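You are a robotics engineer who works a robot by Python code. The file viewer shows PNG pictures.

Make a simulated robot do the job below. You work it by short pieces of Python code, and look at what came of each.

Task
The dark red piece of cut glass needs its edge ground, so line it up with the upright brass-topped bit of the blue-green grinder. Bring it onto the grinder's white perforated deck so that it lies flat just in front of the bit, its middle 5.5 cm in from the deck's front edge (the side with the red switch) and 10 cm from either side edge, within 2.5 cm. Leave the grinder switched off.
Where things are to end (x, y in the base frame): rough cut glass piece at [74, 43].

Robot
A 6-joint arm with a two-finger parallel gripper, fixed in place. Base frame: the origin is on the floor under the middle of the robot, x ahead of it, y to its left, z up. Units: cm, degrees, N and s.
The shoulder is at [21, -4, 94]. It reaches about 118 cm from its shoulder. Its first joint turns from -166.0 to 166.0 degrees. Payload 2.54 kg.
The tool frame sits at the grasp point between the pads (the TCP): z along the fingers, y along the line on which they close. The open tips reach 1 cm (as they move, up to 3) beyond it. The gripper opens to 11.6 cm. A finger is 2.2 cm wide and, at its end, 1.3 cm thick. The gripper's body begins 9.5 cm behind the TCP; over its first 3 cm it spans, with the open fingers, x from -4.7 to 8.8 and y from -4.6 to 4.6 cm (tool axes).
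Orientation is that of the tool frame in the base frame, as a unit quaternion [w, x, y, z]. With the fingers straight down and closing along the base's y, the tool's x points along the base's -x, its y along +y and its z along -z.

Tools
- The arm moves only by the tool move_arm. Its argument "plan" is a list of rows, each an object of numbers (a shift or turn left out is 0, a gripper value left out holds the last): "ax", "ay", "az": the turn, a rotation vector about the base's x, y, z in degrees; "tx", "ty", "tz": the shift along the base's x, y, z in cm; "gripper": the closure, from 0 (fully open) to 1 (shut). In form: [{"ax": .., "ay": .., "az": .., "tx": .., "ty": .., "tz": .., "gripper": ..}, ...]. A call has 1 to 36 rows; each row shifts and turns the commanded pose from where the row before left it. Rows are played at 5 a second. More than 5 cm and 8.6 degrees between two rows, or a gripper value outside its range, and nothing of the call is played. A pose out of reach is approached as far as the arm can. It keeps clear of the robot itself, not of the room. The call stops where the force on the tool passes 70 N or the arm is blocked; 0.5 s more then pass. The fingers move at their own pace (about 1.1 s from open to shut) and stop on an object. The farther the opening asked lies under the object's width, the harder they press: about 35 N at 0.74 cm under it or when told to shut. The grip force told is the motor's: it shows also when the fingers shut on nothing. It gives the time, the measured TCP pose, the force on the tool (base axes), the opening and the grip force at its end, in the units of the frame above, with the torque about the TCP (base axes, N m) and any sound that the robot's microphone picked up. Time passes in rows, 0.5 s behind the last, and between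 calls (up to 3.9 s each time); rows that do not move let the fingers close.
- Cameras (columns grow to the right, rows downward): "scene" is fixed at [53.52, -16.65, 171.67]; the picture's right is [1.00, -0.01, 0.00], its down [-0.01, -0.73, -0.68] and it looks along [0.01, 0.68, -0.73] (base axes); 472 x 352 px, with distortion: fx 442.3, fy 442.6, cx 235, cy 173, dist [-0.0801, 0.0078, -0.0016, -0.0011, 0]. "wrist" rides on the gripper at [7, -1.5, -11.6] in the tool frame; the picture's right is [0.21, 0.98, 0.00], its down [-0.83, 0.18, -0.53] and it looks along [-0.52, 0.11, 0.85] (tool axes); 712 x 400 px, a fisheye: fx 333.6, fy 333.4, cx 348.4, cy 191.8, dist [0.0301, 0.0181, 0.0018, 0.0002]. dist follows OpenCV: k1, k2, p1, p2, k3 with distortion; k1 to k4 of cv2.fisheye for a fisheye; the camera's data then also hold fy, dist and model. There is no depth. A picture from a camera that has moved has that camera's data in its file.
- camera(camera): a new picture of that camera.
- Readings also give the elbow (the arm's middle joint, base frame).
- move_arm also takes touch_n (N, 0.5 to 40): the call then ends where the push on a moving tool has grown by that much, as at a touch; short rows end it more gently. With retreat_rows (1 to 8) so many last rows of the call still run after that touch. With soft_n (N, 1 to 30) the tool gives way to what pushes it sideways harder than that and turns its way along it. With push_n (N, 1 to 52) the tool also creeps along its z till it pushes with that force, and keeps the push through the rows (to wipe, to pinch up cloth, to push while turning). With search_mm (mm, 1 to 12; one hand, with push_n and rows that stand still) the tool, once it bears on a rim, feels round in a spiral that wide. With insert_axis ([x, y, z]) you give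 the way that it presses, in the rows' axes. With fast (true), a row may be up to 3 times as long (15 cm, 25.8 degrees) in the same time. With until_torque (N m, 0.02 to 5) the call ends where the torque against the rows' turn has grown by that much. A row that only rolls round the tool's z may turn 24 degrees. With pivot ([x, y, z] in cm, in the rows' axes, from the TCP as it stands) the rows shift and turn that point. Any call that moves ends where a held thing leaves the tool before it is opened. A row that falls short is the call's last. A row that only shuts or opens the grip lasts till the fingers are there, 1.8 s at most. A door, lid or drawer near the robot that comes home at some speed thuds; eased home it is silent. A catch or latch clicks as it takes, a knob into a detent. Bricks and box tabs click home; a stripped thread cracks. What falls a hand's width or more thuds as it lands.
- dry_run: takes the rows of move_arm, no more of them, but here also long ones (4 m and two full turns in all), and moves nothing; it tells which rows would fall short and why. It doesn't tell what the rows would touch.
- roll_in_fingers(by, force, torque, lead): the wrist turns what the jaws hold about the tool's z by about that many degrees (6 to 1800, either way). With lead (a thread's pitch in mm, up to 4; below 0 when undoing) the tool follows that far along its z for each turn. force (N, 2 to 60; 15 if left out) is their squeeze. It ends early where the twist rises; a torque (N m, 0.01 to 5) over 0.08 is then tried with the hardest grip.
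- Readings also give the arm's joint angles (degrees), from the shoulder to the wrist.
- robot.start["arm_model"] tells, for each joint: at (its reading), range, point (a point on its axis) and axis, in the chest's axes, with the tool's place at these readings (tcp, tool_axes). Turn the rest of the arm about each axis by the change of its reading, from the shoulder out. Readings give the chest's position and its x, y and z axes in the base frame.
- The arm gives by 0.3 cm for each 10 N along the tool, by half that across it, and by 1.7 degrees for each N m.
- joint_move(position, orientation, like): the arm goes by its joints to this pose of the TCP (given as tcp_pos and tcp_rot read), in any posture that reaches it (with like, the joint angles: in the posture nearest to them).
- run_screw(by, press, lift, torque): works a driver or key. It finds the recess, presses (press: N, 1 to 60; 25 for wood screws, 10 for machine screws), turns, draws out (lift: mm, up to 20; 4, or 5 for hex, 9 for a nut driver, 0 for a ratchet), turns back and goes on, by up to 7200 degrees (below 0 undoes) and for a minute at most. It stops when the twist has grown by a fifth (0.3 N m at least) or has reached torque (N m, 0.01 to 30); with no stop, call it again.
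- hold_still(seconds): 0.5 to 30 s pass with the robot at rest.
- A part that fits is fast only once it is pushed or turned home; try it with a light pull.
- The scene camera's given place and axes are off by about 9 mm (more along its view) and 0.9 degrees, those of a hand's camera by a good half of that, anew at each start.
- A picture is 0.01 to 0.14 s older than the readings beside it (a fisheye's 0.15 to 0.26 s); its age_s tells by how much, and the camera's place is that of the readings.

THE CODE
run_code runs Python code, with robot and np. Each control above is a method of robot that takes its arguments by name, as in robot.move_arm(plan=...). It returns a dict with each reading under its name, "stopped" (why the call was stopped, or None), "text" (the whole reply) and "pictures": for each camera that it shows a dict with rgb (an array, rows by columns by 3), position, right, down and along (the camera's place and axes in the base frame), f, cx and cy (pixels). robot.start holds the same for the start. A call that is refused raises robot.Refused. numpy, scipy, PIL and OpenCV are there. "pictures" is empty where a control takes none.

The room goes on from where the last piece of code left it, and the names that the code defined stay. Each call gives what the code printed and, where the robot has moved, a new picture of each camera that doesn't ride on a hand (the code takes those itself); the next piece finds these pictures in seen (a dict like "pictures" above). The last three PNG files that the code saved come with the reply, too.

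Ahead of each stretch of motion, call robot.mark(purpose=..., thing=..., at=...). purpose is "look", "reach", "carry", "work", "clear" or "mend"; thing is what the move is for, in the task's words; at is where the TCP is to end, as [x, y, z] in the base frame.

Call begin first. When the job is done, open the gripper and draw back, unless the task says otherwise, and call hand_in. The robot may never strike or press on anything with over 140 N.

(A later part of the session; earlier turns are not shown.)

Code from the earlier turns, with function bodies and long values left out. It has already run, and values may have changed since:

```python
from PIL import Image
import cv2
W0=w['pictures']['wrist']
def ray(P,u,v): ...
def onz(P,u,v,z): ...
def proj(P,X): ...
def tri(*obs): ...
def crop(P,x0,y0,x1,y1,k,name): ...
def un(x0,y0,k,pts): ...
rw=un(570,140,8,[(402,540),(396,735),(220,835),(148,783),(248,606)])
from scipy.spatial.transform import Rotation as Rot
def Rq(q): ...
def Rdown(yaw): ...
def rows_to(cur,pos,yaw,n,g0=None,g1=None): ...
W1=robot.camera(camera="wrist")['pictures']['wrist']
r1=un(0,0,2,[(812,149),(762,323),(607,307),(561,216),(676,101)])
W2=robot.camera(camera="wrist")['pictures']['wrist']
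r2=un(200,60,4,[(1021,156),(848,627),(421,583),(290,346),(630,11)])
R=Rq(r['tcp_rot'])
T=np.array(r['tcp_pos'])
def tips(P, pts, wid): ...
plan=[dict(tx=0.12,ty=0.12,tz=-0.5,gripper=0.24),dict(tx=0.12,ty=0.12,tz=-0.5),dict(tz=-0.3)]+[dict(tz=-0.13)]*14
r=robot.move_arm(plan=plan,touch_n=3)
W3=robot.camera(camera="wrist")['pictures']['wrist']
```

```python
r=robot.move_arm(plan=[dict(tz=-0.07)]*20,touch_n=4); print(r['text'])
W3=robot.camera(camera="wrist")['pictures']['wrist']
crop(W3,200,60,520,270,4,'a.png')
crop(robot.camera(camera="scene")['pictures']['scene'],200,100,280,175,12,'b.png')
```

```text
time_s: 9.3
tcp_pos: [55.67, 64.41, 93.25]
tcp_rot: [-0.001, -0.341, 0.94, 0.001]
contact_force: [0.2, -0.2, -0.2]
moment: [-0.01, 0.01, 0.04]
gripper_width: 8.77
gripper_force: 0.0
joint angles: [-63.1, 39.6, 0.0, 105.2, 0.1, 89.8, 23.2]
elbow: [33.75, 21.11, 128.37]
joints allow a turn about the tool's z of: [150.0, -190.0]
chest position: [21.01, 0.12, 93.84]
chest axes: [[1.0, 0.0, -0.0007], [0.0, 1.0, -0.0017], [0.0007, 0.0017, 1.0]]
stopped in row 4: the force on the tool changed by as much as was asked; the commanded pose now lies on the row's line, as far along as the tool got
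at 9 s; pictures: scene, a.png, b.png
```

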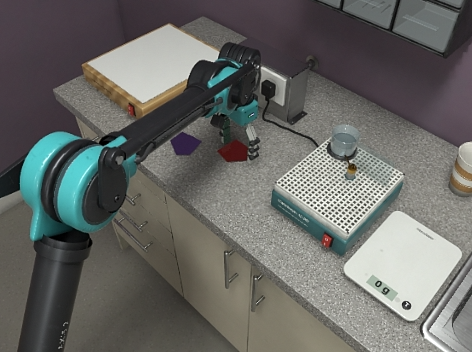

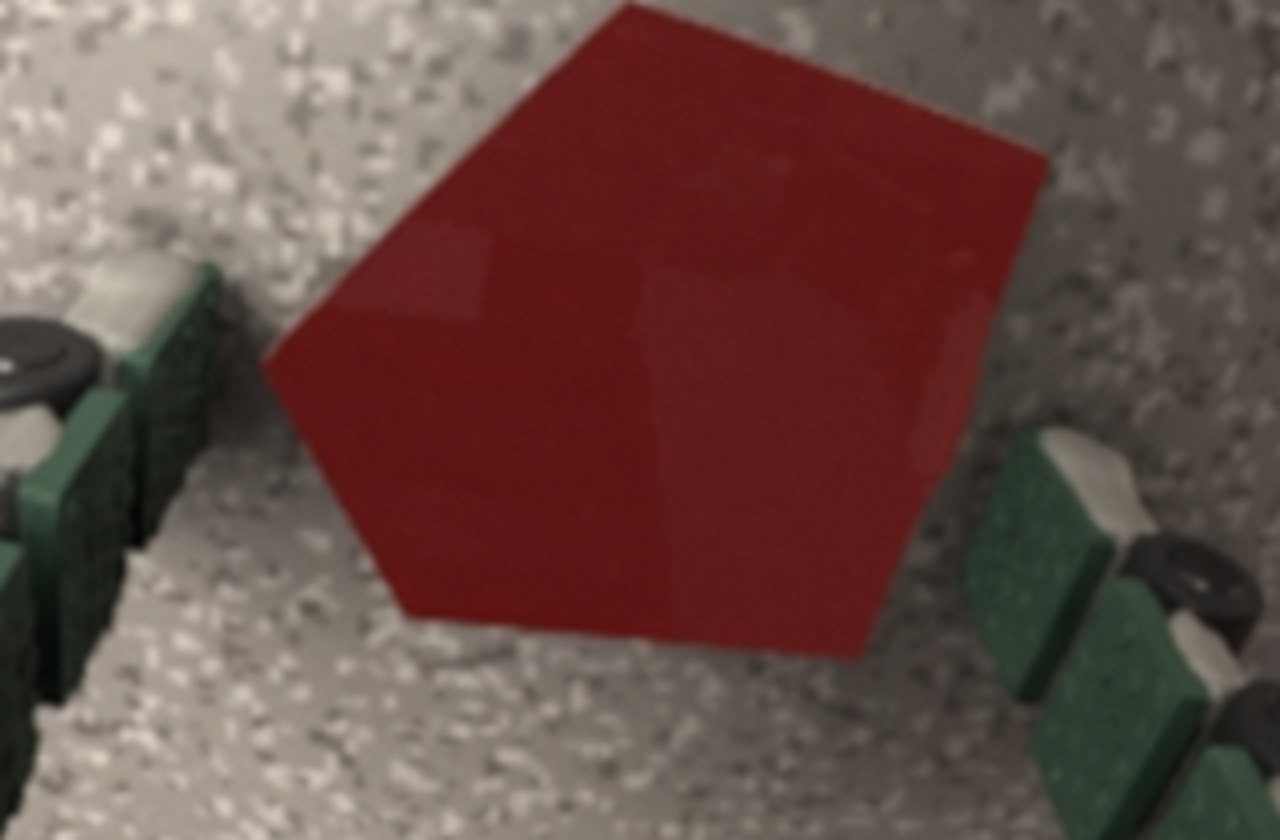

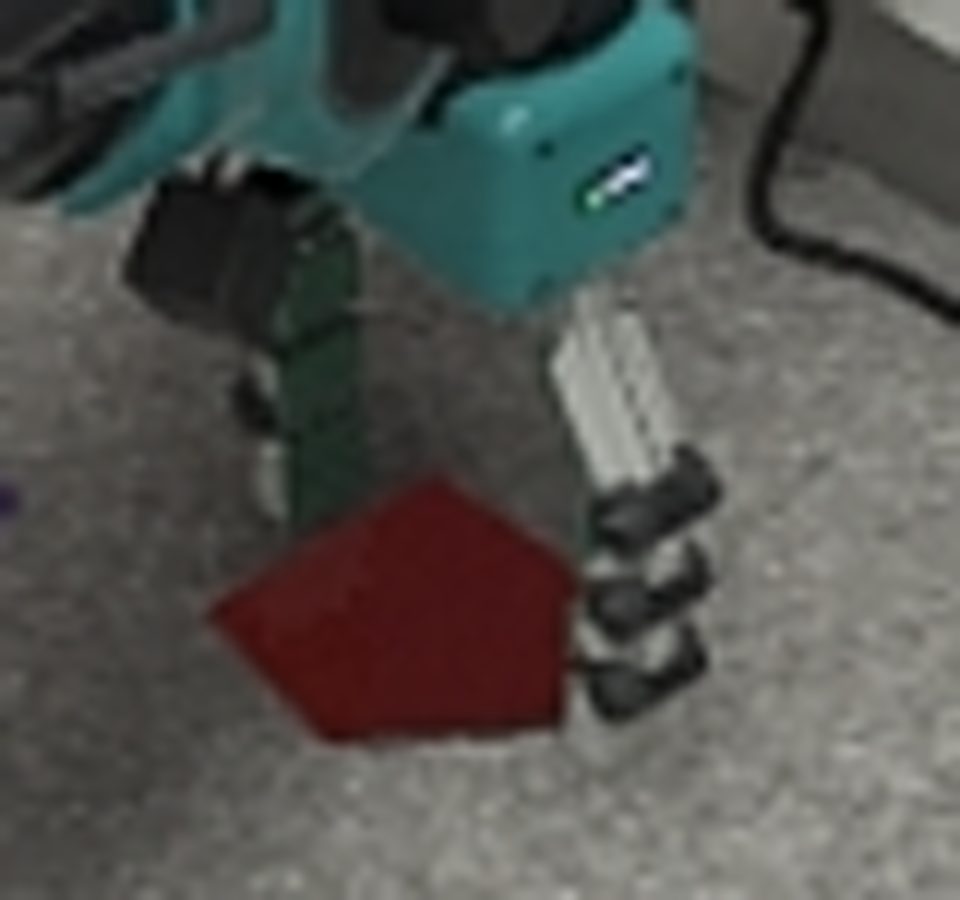

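```python
robot.mark(purpose="reach",thing="dark red piece of cut glass",at=[55.65,64.4,93.35])
r=robot.move_arm(plan=[dict(gripper=0.29),dict(tz=0.05,gripper=0.34),dict(tz=0.05,gripper=0.39),{"tz":0},{"tz":0},{"tz":0}]); print(r['text'])
W4=robot.camera(camera="wrist")['pictures']['wrist']
crop(W4,200,50,520,270,4,'a.png')
```

```text
time_s: 11.7
tcp_pos: [55.77, 64.34, 93.46]
tcp_rot: [0.002, -0.341, 0.94, 0.003]
contact_force: [0.5, -2.9, 8.0]
mean force: [0.44, -2.59, 7.14]
moment: [-0.11, -0.07, -0.01]
gripper_width: 7.47
gripper_force: 17.3
joint angles: [-63.1, 39.4, 0.0, 104.9, 0.0, 89.7, 23.2]
elbow: [33.52, 21.16, 128.33]
joints allow a turn about the tool's z of: [150.0, -190.0]
chest position: [21.0, 0.07, 93.84]
chest axes: [[1.0, 0.0, -0.0006], [0.0, 1.0, -0.0012], [0.0006, 0.0012, 1.0]]
at 12 s; pictures: scene, a.png
```

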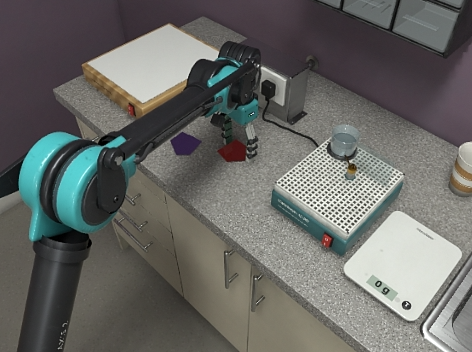

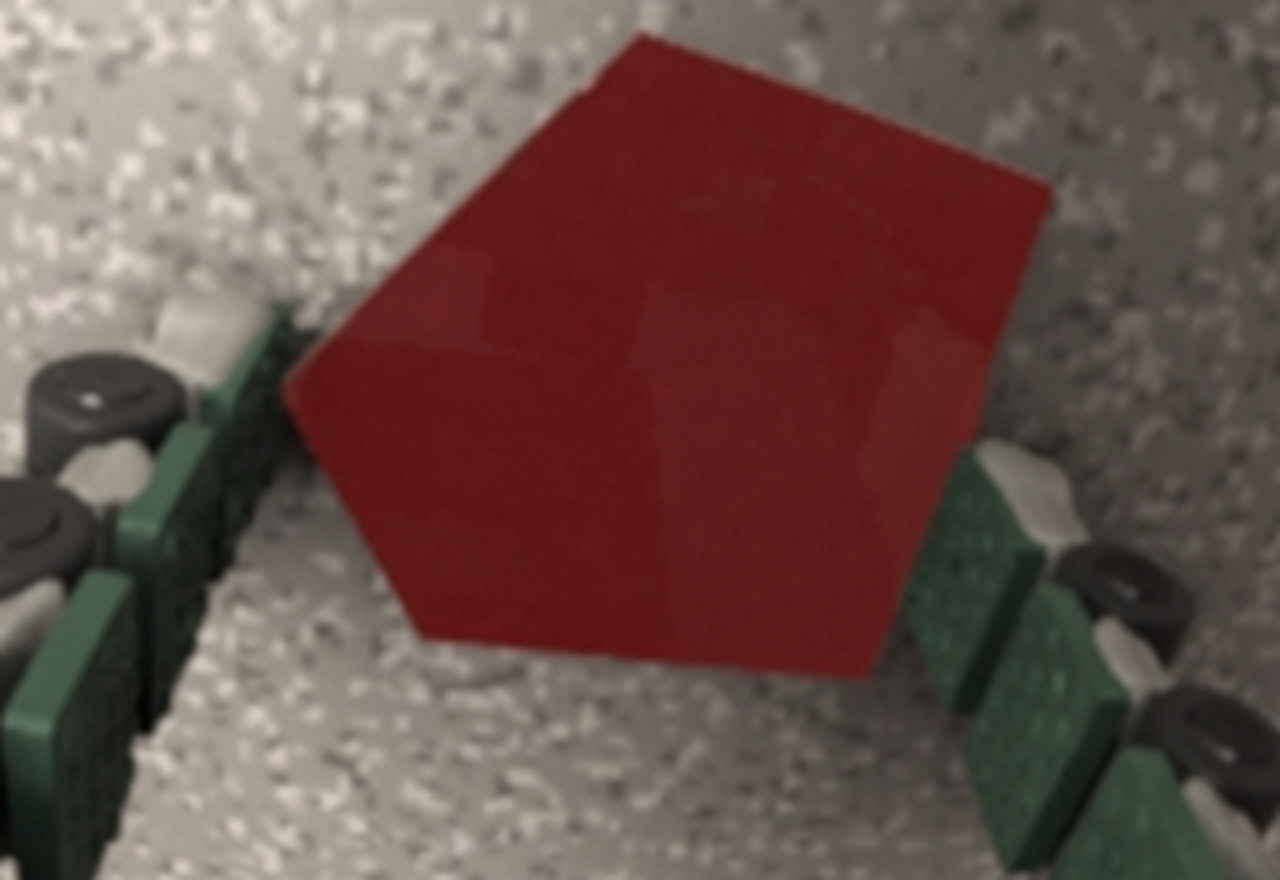

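```python
robot.mark(purpose="carry",thing="dark red piece of cut glass",at=[55.8,64.3,96.0])
r=robot.move_arm(plan=[dict(tz=z) for z in (0.15,0.35,0.55,0.7,0.6,0.3)]); print(r['text'])
W5=robot.camera(camera="wrist")['pictures']['wrist']
crop(W5,200,50,520,270,4,'a.png')
crop(robot.camera(camera="scene")['pictures']['scene'],200,100,280,175,12,'b.png')
```

```text
time_s: 13.8
tcp_pos: [55.87, 64.56, 95.97]
tcp_rot: [0.001, -0.341, 0.94, 0.004]
contact_force: [0.2, -0.5, 0.2]
moment: [-0.02, 0.0, 0.03]
gripper_width: 7.11
gripper_force: 0.1
joint angles: [-63.0, 38.6, 0.0, 101.7, 0.2, 89.6, 23.1]
elbow: [33.7, 20.64, 128.84]
joints allow a turn about the tool's z of: [150.0, -190.0]
chest position: [21.01, 0.12, 93.84]
chest axes: [[1.0, 0.0, -0.0007], [0.0, 1.0, -0.0017], [0.0007, 0.0017, 1.0]]
stopped in row 6: the held thing left the tool; the commanded pose is now the measured one
at 14 s; pictures: scene, a.png, b.png
```

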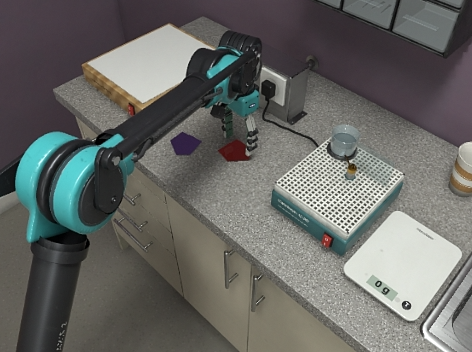

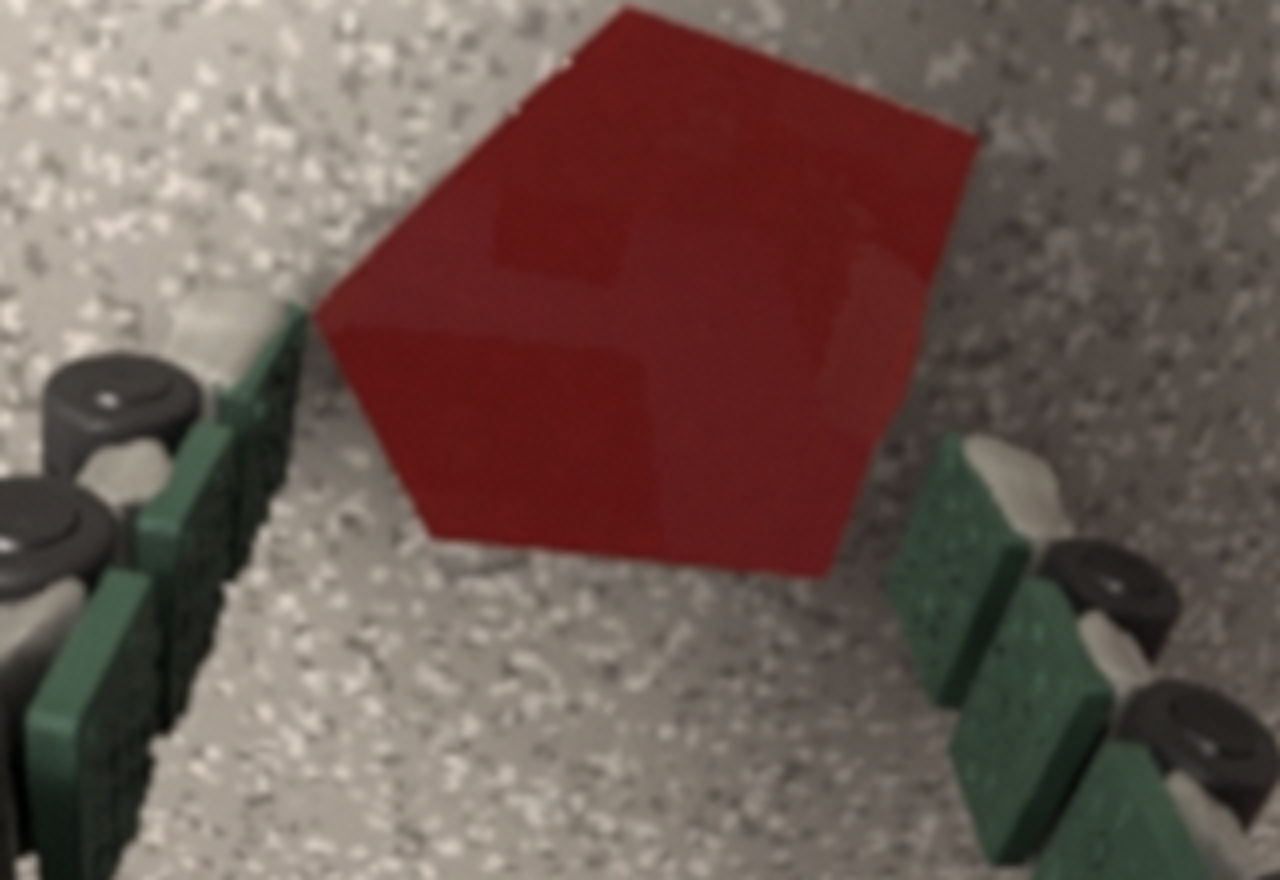

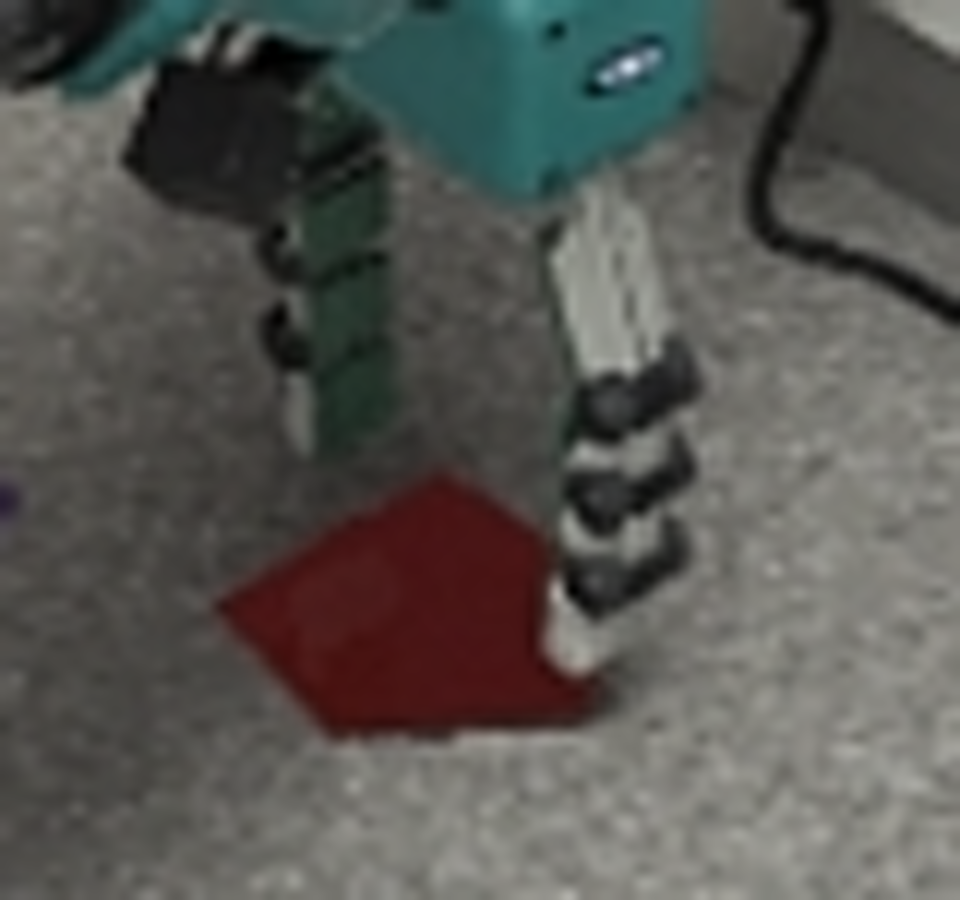

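```python
def cr(P,x0,y0,x1,y1,k,g=0.65):
    im=cv2.resize(P['rgb'][y0:y1,x0:x1],None,fx=k,fy=k,interpolation=cv2.INTER_CUBIC)
    return (255*(im/255.)**g).astype(np.uint8)
def avg(cam,n=8):
    L=[robot.camera(camera=cam)['pictures'][cam] for _ in range(n)]
    P=dict(L[0]);P['rgb']=np.mean([p['rgb'] for p in L],0).round().astype(np.uint8);return P
W5=avg('wrist',4)
Image.fromarray(np.vstack([np.hstack([cr(P,225,110,295,190,7) for P in (W3,W4,W5)]),np.hstack([cr(P,412,145,482,225,7) for P in (W3,W4,W5)])])).save('a.png')
Image.fromarray(cr(W4,540,0,712,140,7,0.5)).save('b.png')
Image.fromarray(np.hstack([cr(W0,160,115,230,215,9),cr(W0,465,175,535,275,9)])).save('c.png')
```

```text
at 14 s; pictures: a.png, b.png, c.png
```

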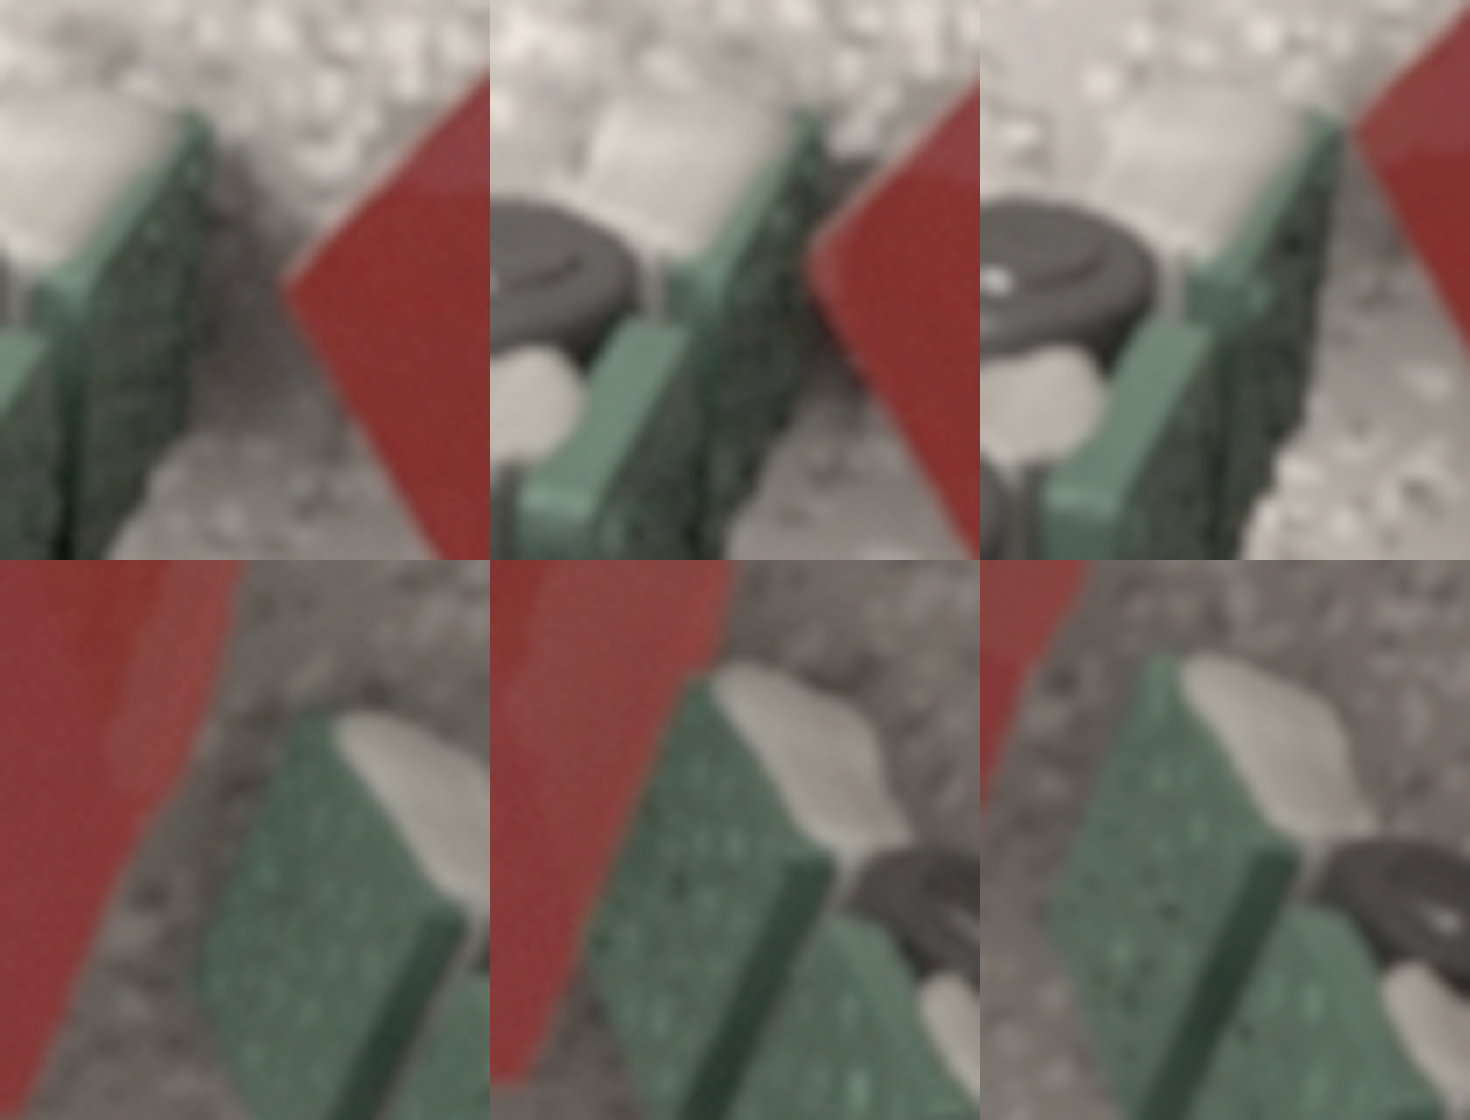

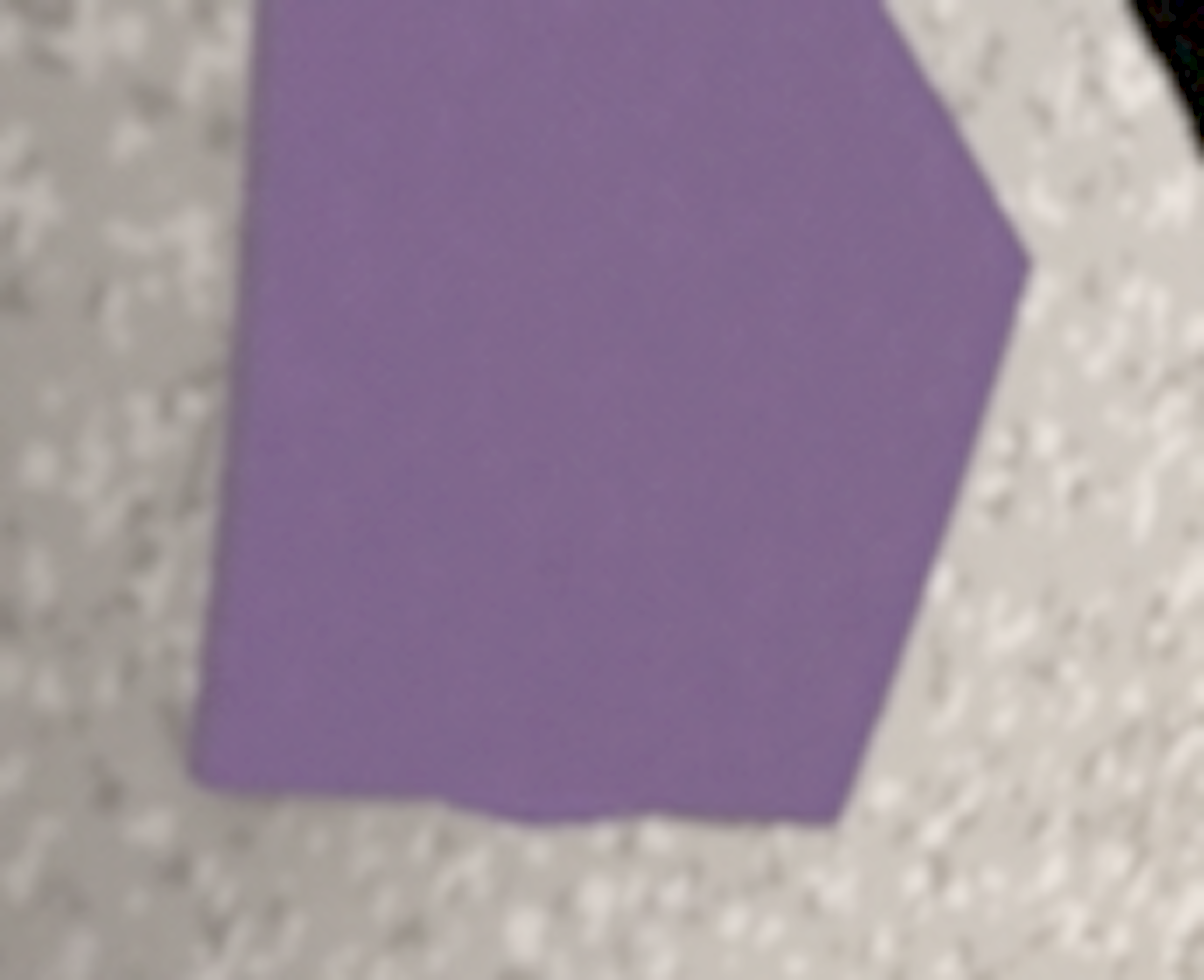

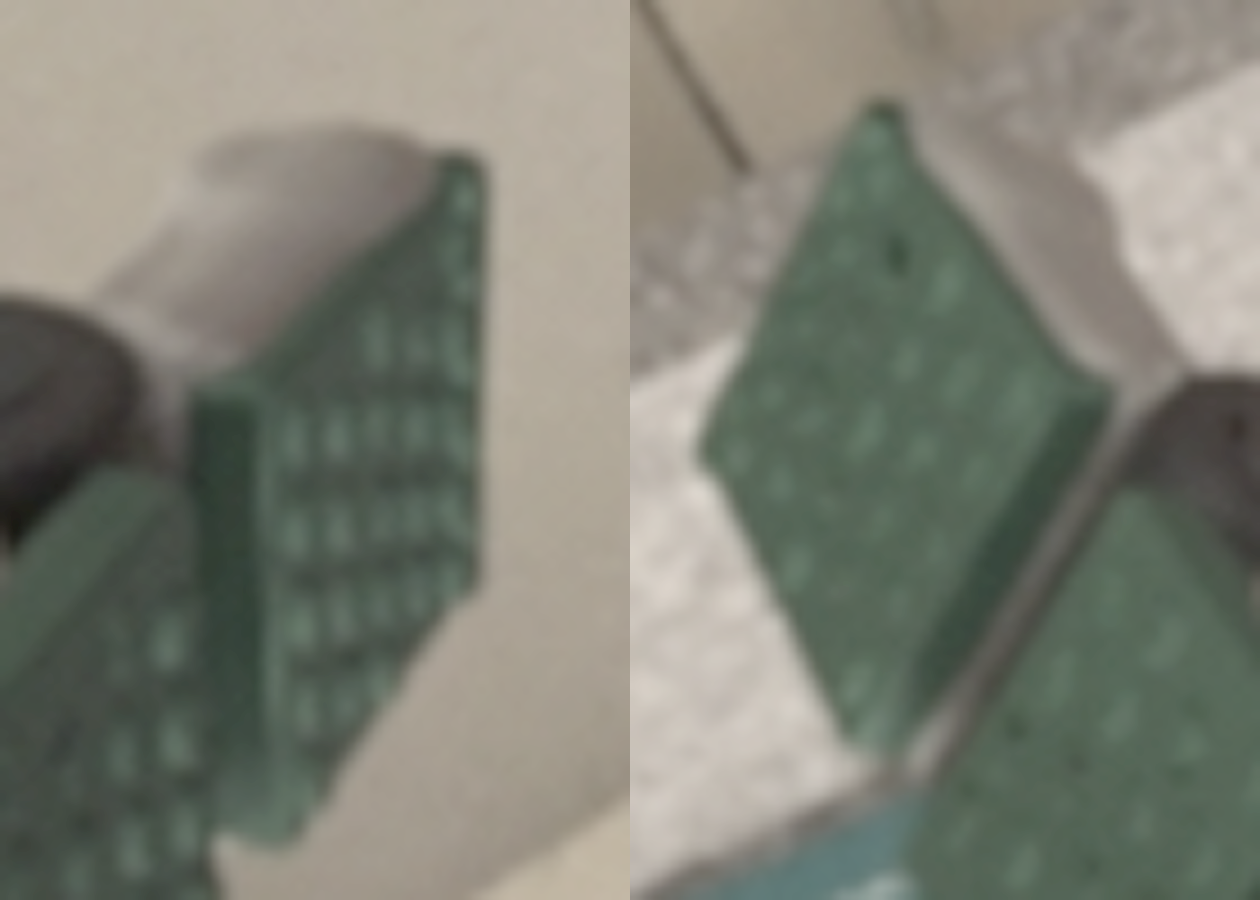

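```python
def ortho(P,z,x0,x1,y0,y1,k):
    xs=np.arange(x0,x1,1/k);ys=np.arange(y1,y0,-1/k);X,Y=np.meshgrid(xs,ys)
    p=proj(P,np.stack([X.ravel(),Y.ravel(),np.full(X.size,z)],1)).astype(np.float32)
    return cv2.remap(P['rgb'],p[:,0].reshape(X.shape),p[:,1].reshape(X.shape),cv2.INTER_CUBIC)
k=30
Os=[ortho(P,90.85,43,68,54,77,k) for P in (W1,W2,W3,W4,W5)]
sift=cv2.SIFT_create(contrastThreshold=0.01)
F=[sift.detectAndCompute(cv2.cvtColor(o,cv2.COLOR_RGB2GRAY),None) for o in Os]
def redpoly(o):
    a=o.astype(float);m=((a[...,0]-0.5*(a[...,1]+a[...,2]))>42)&(a[...,1]<100)
    c=max(cv2.findContours(m.astype(np.uint8),0,1)[0],key=cv2.contourArea);M=cv2.moments(c)
    return cv2.approxPolyDP(c,10,True)[:,0].astype(float),np.array([M['m10'],M['m01']])/M['m00'],M['m00']
for i,P in enumerate((W1,W2,W3,W4,W5)):
    ms=[m for m,n in cv2.BFMatcher().knnMatch(F[i][1],F[2][1],k=2) if m.distance<0.7*n.distance]
    a=np.float32([F[i][0][m.queryIdx].pt for m in ms]);b=np.float32([F[2][0][m.trainIdx].pt for m in ms])
    A,inl=cv2.estimateAffinePartial2D(a,b,ransacReprojThreshold=2.5)
    p,c,ar=redpoly(Os[i]);sc=np.hypot(A[0,0],A[0,1])
    print(i+1,P['position'],inl.sum(),'scale %.4f'%sc,'cent',(A[:,:2]@c+A[:,2])/k,'size %.3f'%(np.sqrt(ar)*sc/k),((p@A[:,:2].T+A[:,2])/k).ravel())
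Image.fromarray(np.vstack([np.hstack(Os[1:3]),np.hstack(Os[3:5])])).save('a.png')
R=Rot.from_quat([-0.341,0.94,0.002,0]);T=np.array([55.36,64.19,94.07])
def to2(x0,y0,pts): return [((u+.5)*2-.5,(v+.5)*2-.5) for u,v in un(x0,y0,7,pts)]
tips(W3,to2(225,110,[(213,122),(190,432)])+to2(412,145,[(300,152),(197,415)]),8.77)
tips(W4,to2(225,110,[(335,118),(305,420)])+to2(412,145,[(197,122),(97,385)]),7.47)
tips(W5,to2(225,110,[(362,118),(327,420)])+to2(412,145,[(170,95),(68,355)]),7.11)
```

```text
1 [ 49.89  58.92 113.14] 934 scale 1.0193 cent [11.64 12.52] size 7.121 [12.03  7.82  6.7  12.21  9.42 16.25 15.03 15.59 16.15 11.85]
2 [ 51.03  58.54 105.56] 1745 scale 1.0212 cent [11.65 12.48] size 7.184 [12.02  7.71  6.65 12.15  9.35 16.23 15.24 15.36 16.18 11.82]
3 [ 51.17  58.64 104.68] 3184 scale 1.0000 cent [11.65 12.48] size 7.198 [12.03  7.7   6.63 12.17  9.33 16.23 15.23 15.43 16.2  11.8 ]
4 [ 51.24  58.67 105.05] 1847 scale 0.9992 cent [11.64 12.47] size 7.181 [11.97  7.69  6.61 12.15  9.31 16.22 15.24 15.35 16.17 11.76]
5 [ 51.34  58.8  107.52] 1563 scale 1.0081 cent [11.82 12.34] size 7.159 [12.2   7.6   6.83 12.    9.52 16.07 15.4  15.16 16.34 11.69]
8.77 0.2 [ 1.49 -4.18  0.89] [-0.67 -4.18  1.  ] [1.33 4.58 1.34] [-0.68  4.59  1.23]
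8.77 0.3 [ 1.69 -4.08  0.42] [-0.39 -4.08  0.53] [1.24 4.68 1.55] [-0.81  4.68  1.44]
7.47 0.2 [ 1.48 -3.53  1.28] [-0.71 -3.53  1.47] [1.27 3.94 1.58] [-0.77  3.94  1.52]
7.47 0.3 [ 1.75 -3.44  0.65] [-0.33 -3.44  0.83] [1.17 4.04 1.82] [-0.91  4.04  1.76]
7.11 0.2 [ 1.56 -3.35  1.15] [-0.53 -3.35  1.22] [1.35 3.76 1.73] [-0.72  3.76  1.77]
7.11 0.3 [ 1.86 -3.26  0.46] [-0.13 -3.26  0.52] [1.24 3.86 1.99] [-0.87  3.86  2.02]
at 14 s; pictures: a.png
```

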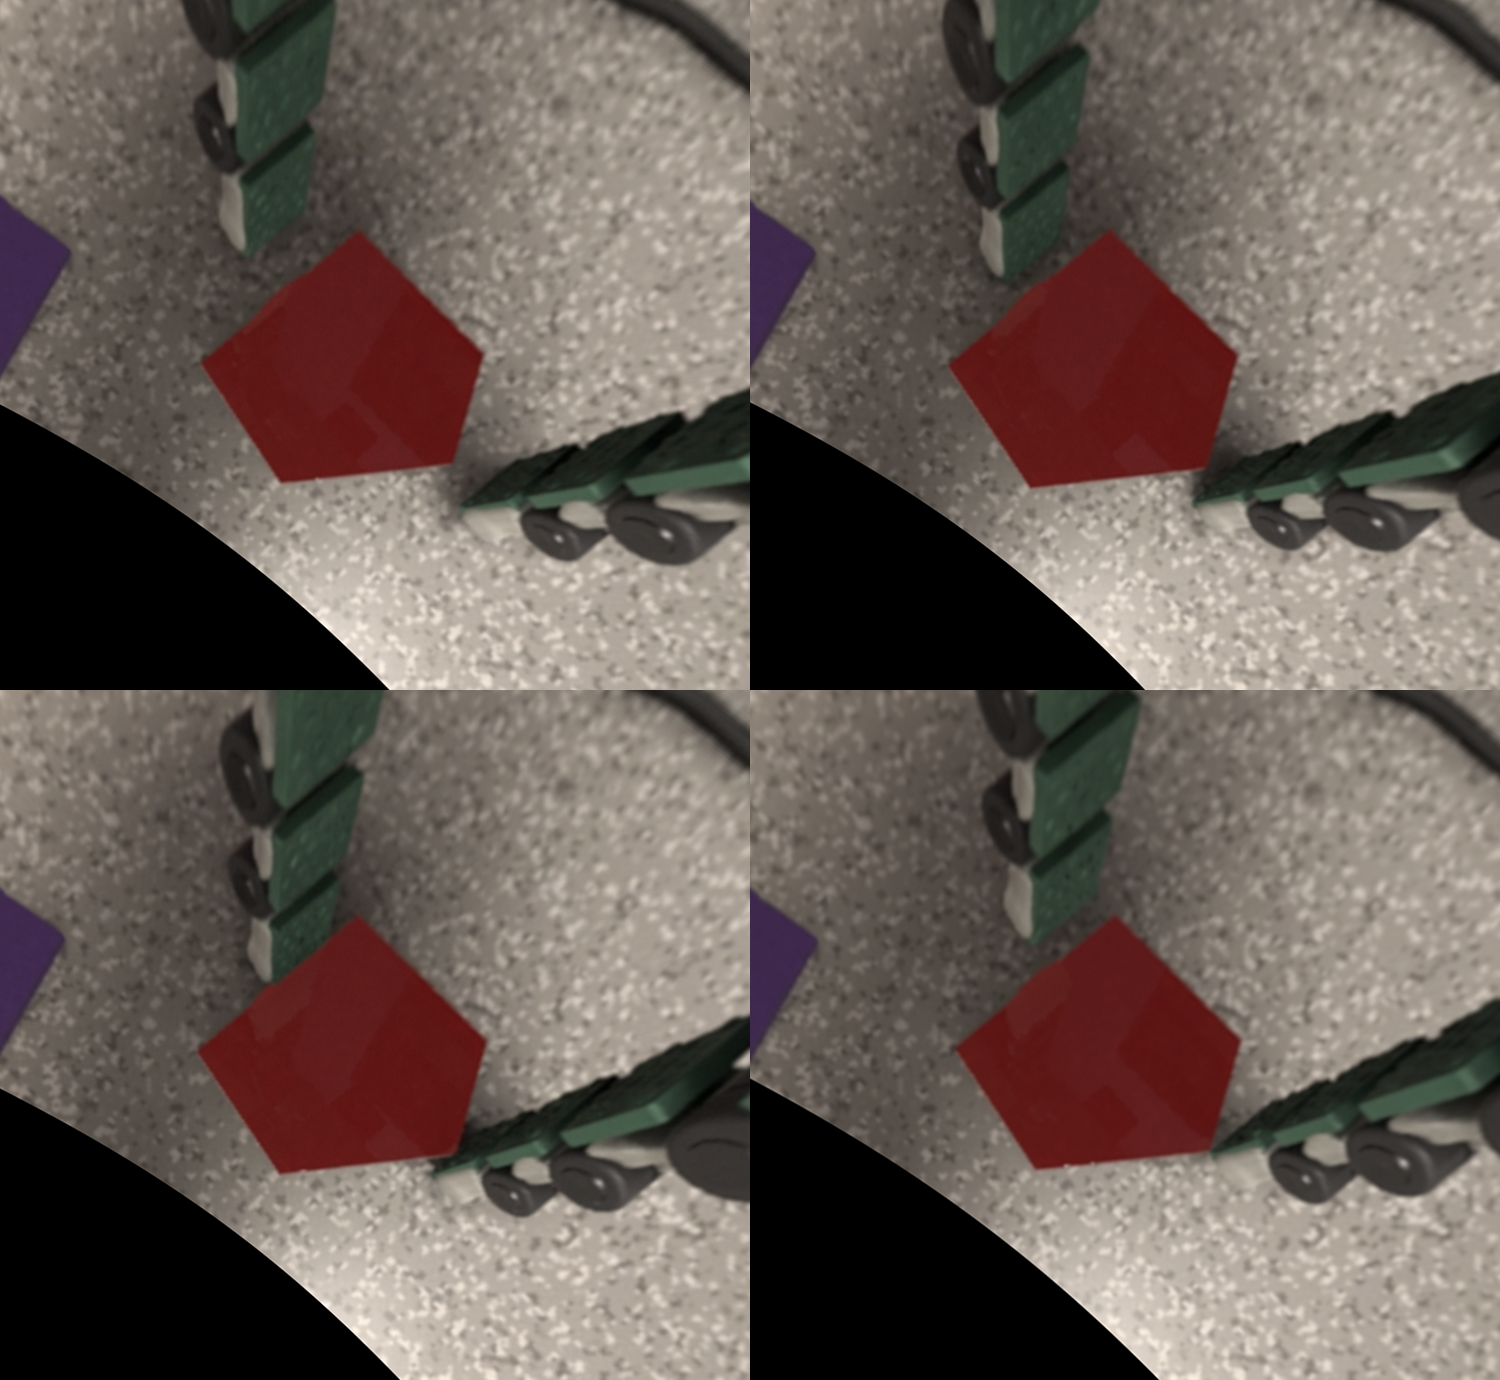

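```python
k=16
def draw(P,z):
    o=ortho(P,z,25,85,25,80,k).copy()
    for x in range(30,85,10): cv2.line(o,((x-25)*k,0),((x-25)*k,o.shape[0]),(255,255,0),1);cv2.putText(o,str(x),((x-25)*k+2,14),0,.5,(255,255,0),1)
    for y in range(30,80,10): cv2.line(o,(0,(80-y)*k),(o.shape[1],(80-y)*k),(255,255,0),1);cv2.putText(o,str(y),(2,(80-y)*k-2),0,.5,(255,255,0),1)
    return o
Image.fromarray(draw(W0,90.9)).save('a.png')
S5=avg('scene',6)
Image.fromarray(draw(S5,91.3)).save('b.png')
Image.fromarray(W5['rgb']).resize((1424,800),Image.LANCZOS).save('w.png')
```

```text
at 14 s; pictures: a.png, b.png, w.png
```

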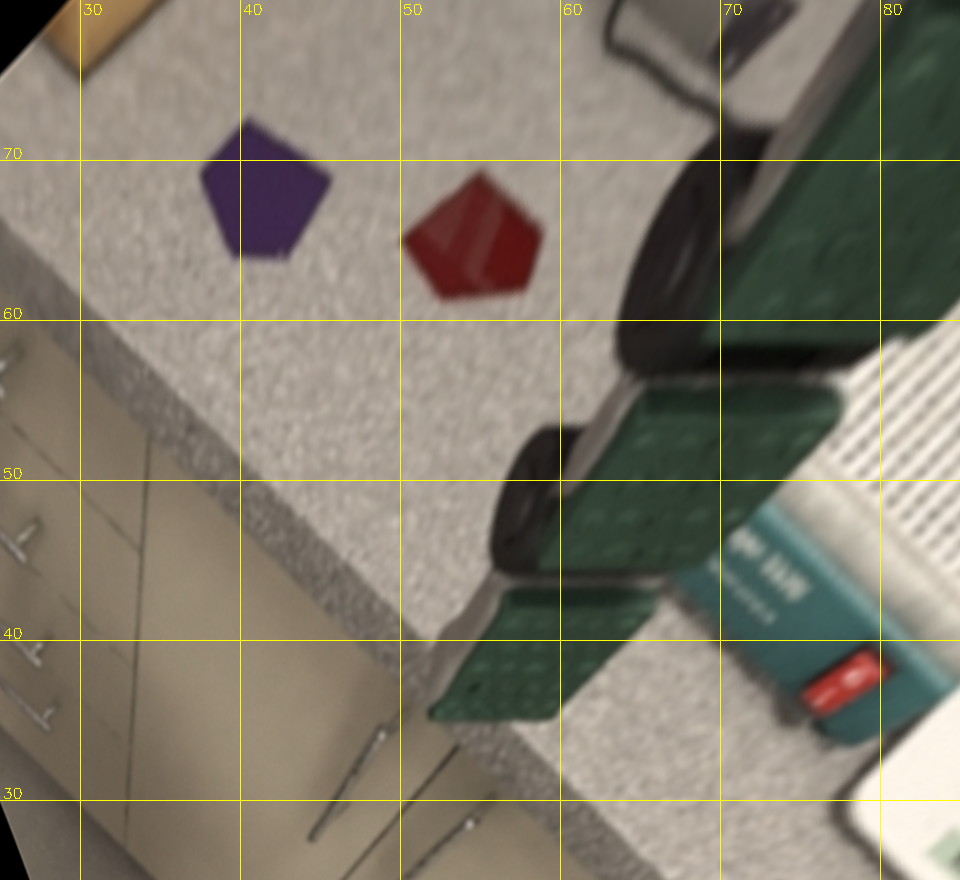

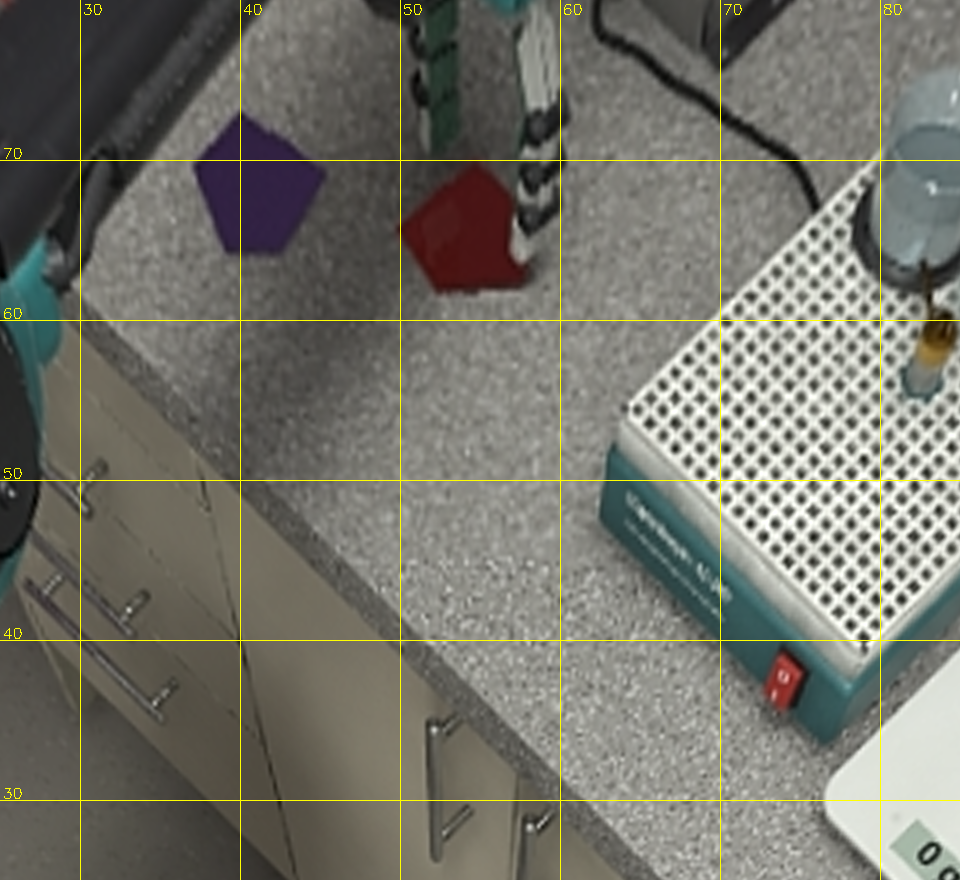

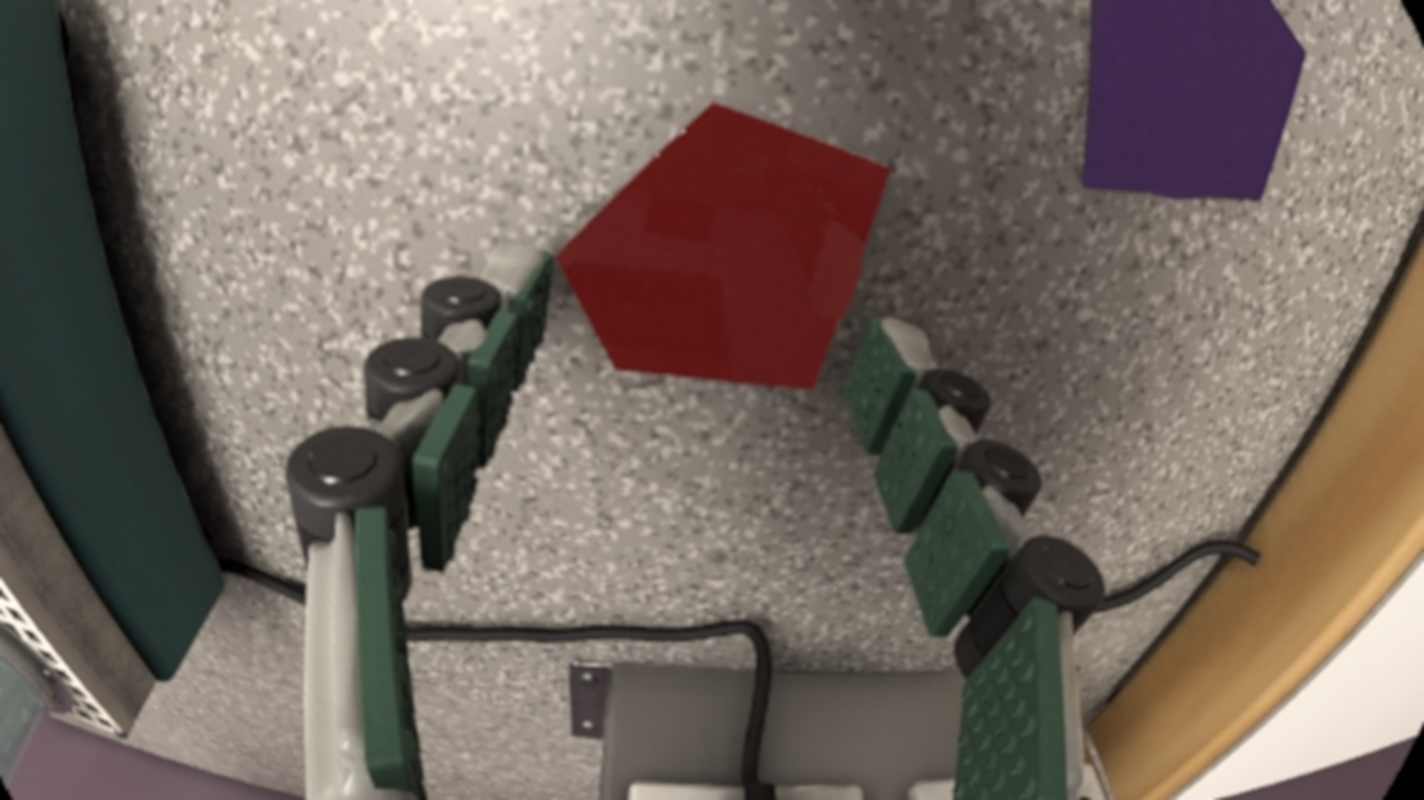

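```python
def fixcam(P,r):
    Q=dict(P);Q['position']=P['position']-Rq(r['tcp_rot']).apply([0,0.28,0]);return Q
def piece(P,z,c0,h=9,k=30):
    o=ortho(P,z,c0[0]-h,c0[0]+h,c0[1]-h,c0[1]+h,k);p,c,a=redpoly(o)
    f=lambda q:np.stack([c0[0]-h+q[...,0]/k,c0[1]+h-q[...,1]/k],-1)
    return f(p),f(c),np.sqrt(a)/k,o
p,c,sz,o=piece(fixcam(W5,r),91.15,(55,64.5));print(p,c,sz)
dirv=lambda a:np.array([np.cos(np.radians(a)),np.sin(np.radians(a))])
g=c+0.3*dirv(129.6)-0.15*dirv(39.6);print(g)
robot.mark(purpose="mend",thing="dark red piece of cut glass",at=[float(g[0]),float(g[1]),94.1])
r=robot.move_arm(plan=rows_to(r,[g[0],g[1],94.1],-50.4,17,g1=0.23)); print(r['text'])
W6=avg('wrist',2)
Image.fromarray(W6['rgb']).resize((1424,800),Image.LANCZOS).save('w.png')
p,c,sz,o=piece(fixcam(W6,r),91.15,(55,64.5));print(p,c,sz)
def intool(r,p,z): return Rq(r['tcp_rot']).inv().apply(np.c_[np.atleast_2d(p),np.full(len(np.atleast_2d(p)),z)]-r['tcp_pos'])
print(intool(r,p,91.15),intool(r,c,91.15))
```

```text
[[55.27 69.03]
 [50.07 64.73]
 [52.7  60.77]
 [58.43 61.7 ]
 [59.33 65.03]] [54.93 64.41] 6.972326249777281
[54.63 64.55]
time_s: 17.5
tcp_pos: [54.49, 64.36, 94.16]
tcp_rot: [0.0, 0.426, 0.905, 0.0]
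contact_force: [-1.1, 0.3, 0.0]
moment: [0.03, 0.01, -0.02]
gripper_width: 8.95
gripper_force: 0.1
joint angles: [-63.9, 38.7, 0.0, 104.5, 0.0, 89.9, 114.3]
elbow: [32.99, 21.05, 128.83]
joints allow a turn about the tool's z of: [50.0, -280.0]
chest position: [21.01, 0.12, 93.84]
chest axes: [[1.0, 0.0, -0.0007], [0.0, 1.0, -0.0016], [0.0007, 0.0016, 1.0]]
[[55.27 68.93]
 [49.97 64.67]
 [50.93 63.17]
 [51.1  64.67]
 [51.6  64.97]
 [52.2  64.27]
 [51.07 62.93]
 [52.57 60.7 ]
 [58.23 61.6 ]
 [59.17 64.9 ]] [54.9  64.32] 6.841945792113689
[[ 3.03  3.51  3.01]
 [ 3.12 -3.29  3.01]
 [ 1.35 -3.5   3.01]
 [ 2.4  -2.42  3.01]
 [ 2.31 -1.84  3.01]
 [ 1.39 -1.82  3.01]
 [ 1.08 -3.55  3.01]
 [-1.6  -3.81  3.01]
 [-4.51  1.13  3.01]
 [-2.56  3.95  3.01]] [[-0.29  0.29  3.01]]
at 18 s; pictures: scene, w.png
```

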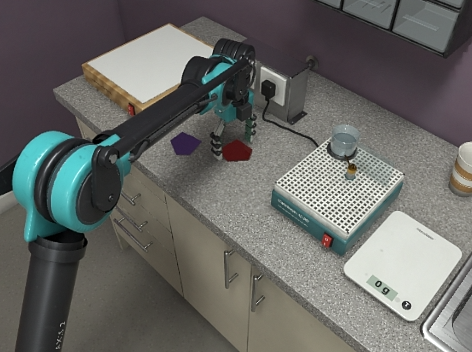

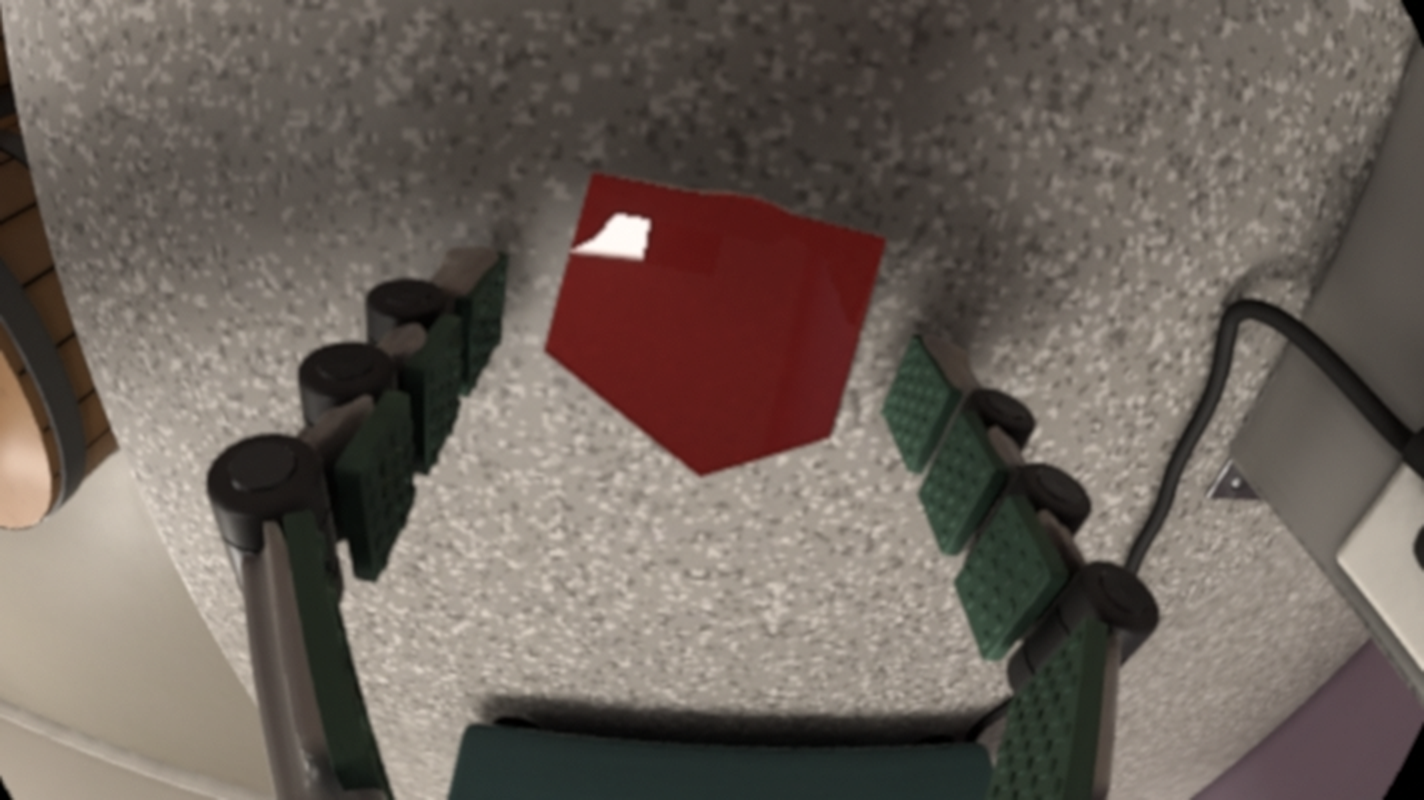

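```python
robot.mark(purpose="mend",thing="dark red piece of cut glass",at=[54.55,64.4,93.4])
r=robot.move_arm(plan=[dict(tx=0.03,ty=0.03,tz=-0.35,gripper=0.27),dict(tx=0.03,ty=0.03,tz=-0.35),dict(tz=-0.12),dict(gripper=0.33),dict(gripper=0.39),{"tz":0},{"tz":0},{"tz":0}]); print(r['text'])
W7=avg('wrist',2)
crop(W7,200,50,520,270,4,'a.png')
```

```text
time_s: 20.0
tcp_pos: [54.62, 64.68, 93.58]
tcp_rot: [0.001, 0.426, 0.905, 0.0]
contact_force: [1.1, -1.0, 7.1]
mean force: [0.73, 0.08, 7.11]
moment: [-0.01, -0.03, 0.07]
gripper_width: 7.28
gripper_force: 10.1
joint angles: [-63.9, 39.1, 0.0, 105.1, -0.1, 89.9, 114.3]
elbow: [33.11, 21.36, 128.37]
joints allow a turn about the tool's z of: [50.0, -280.0]
chest position: [21.0, 0.09, 93.84]
chest axes: [[1.0, 0.0, -0.0006], [0.0, 1.0, -0.0014], [0.0006, 0.0014, 1.0]]
at 20 s; pictures: scene, a.png
```

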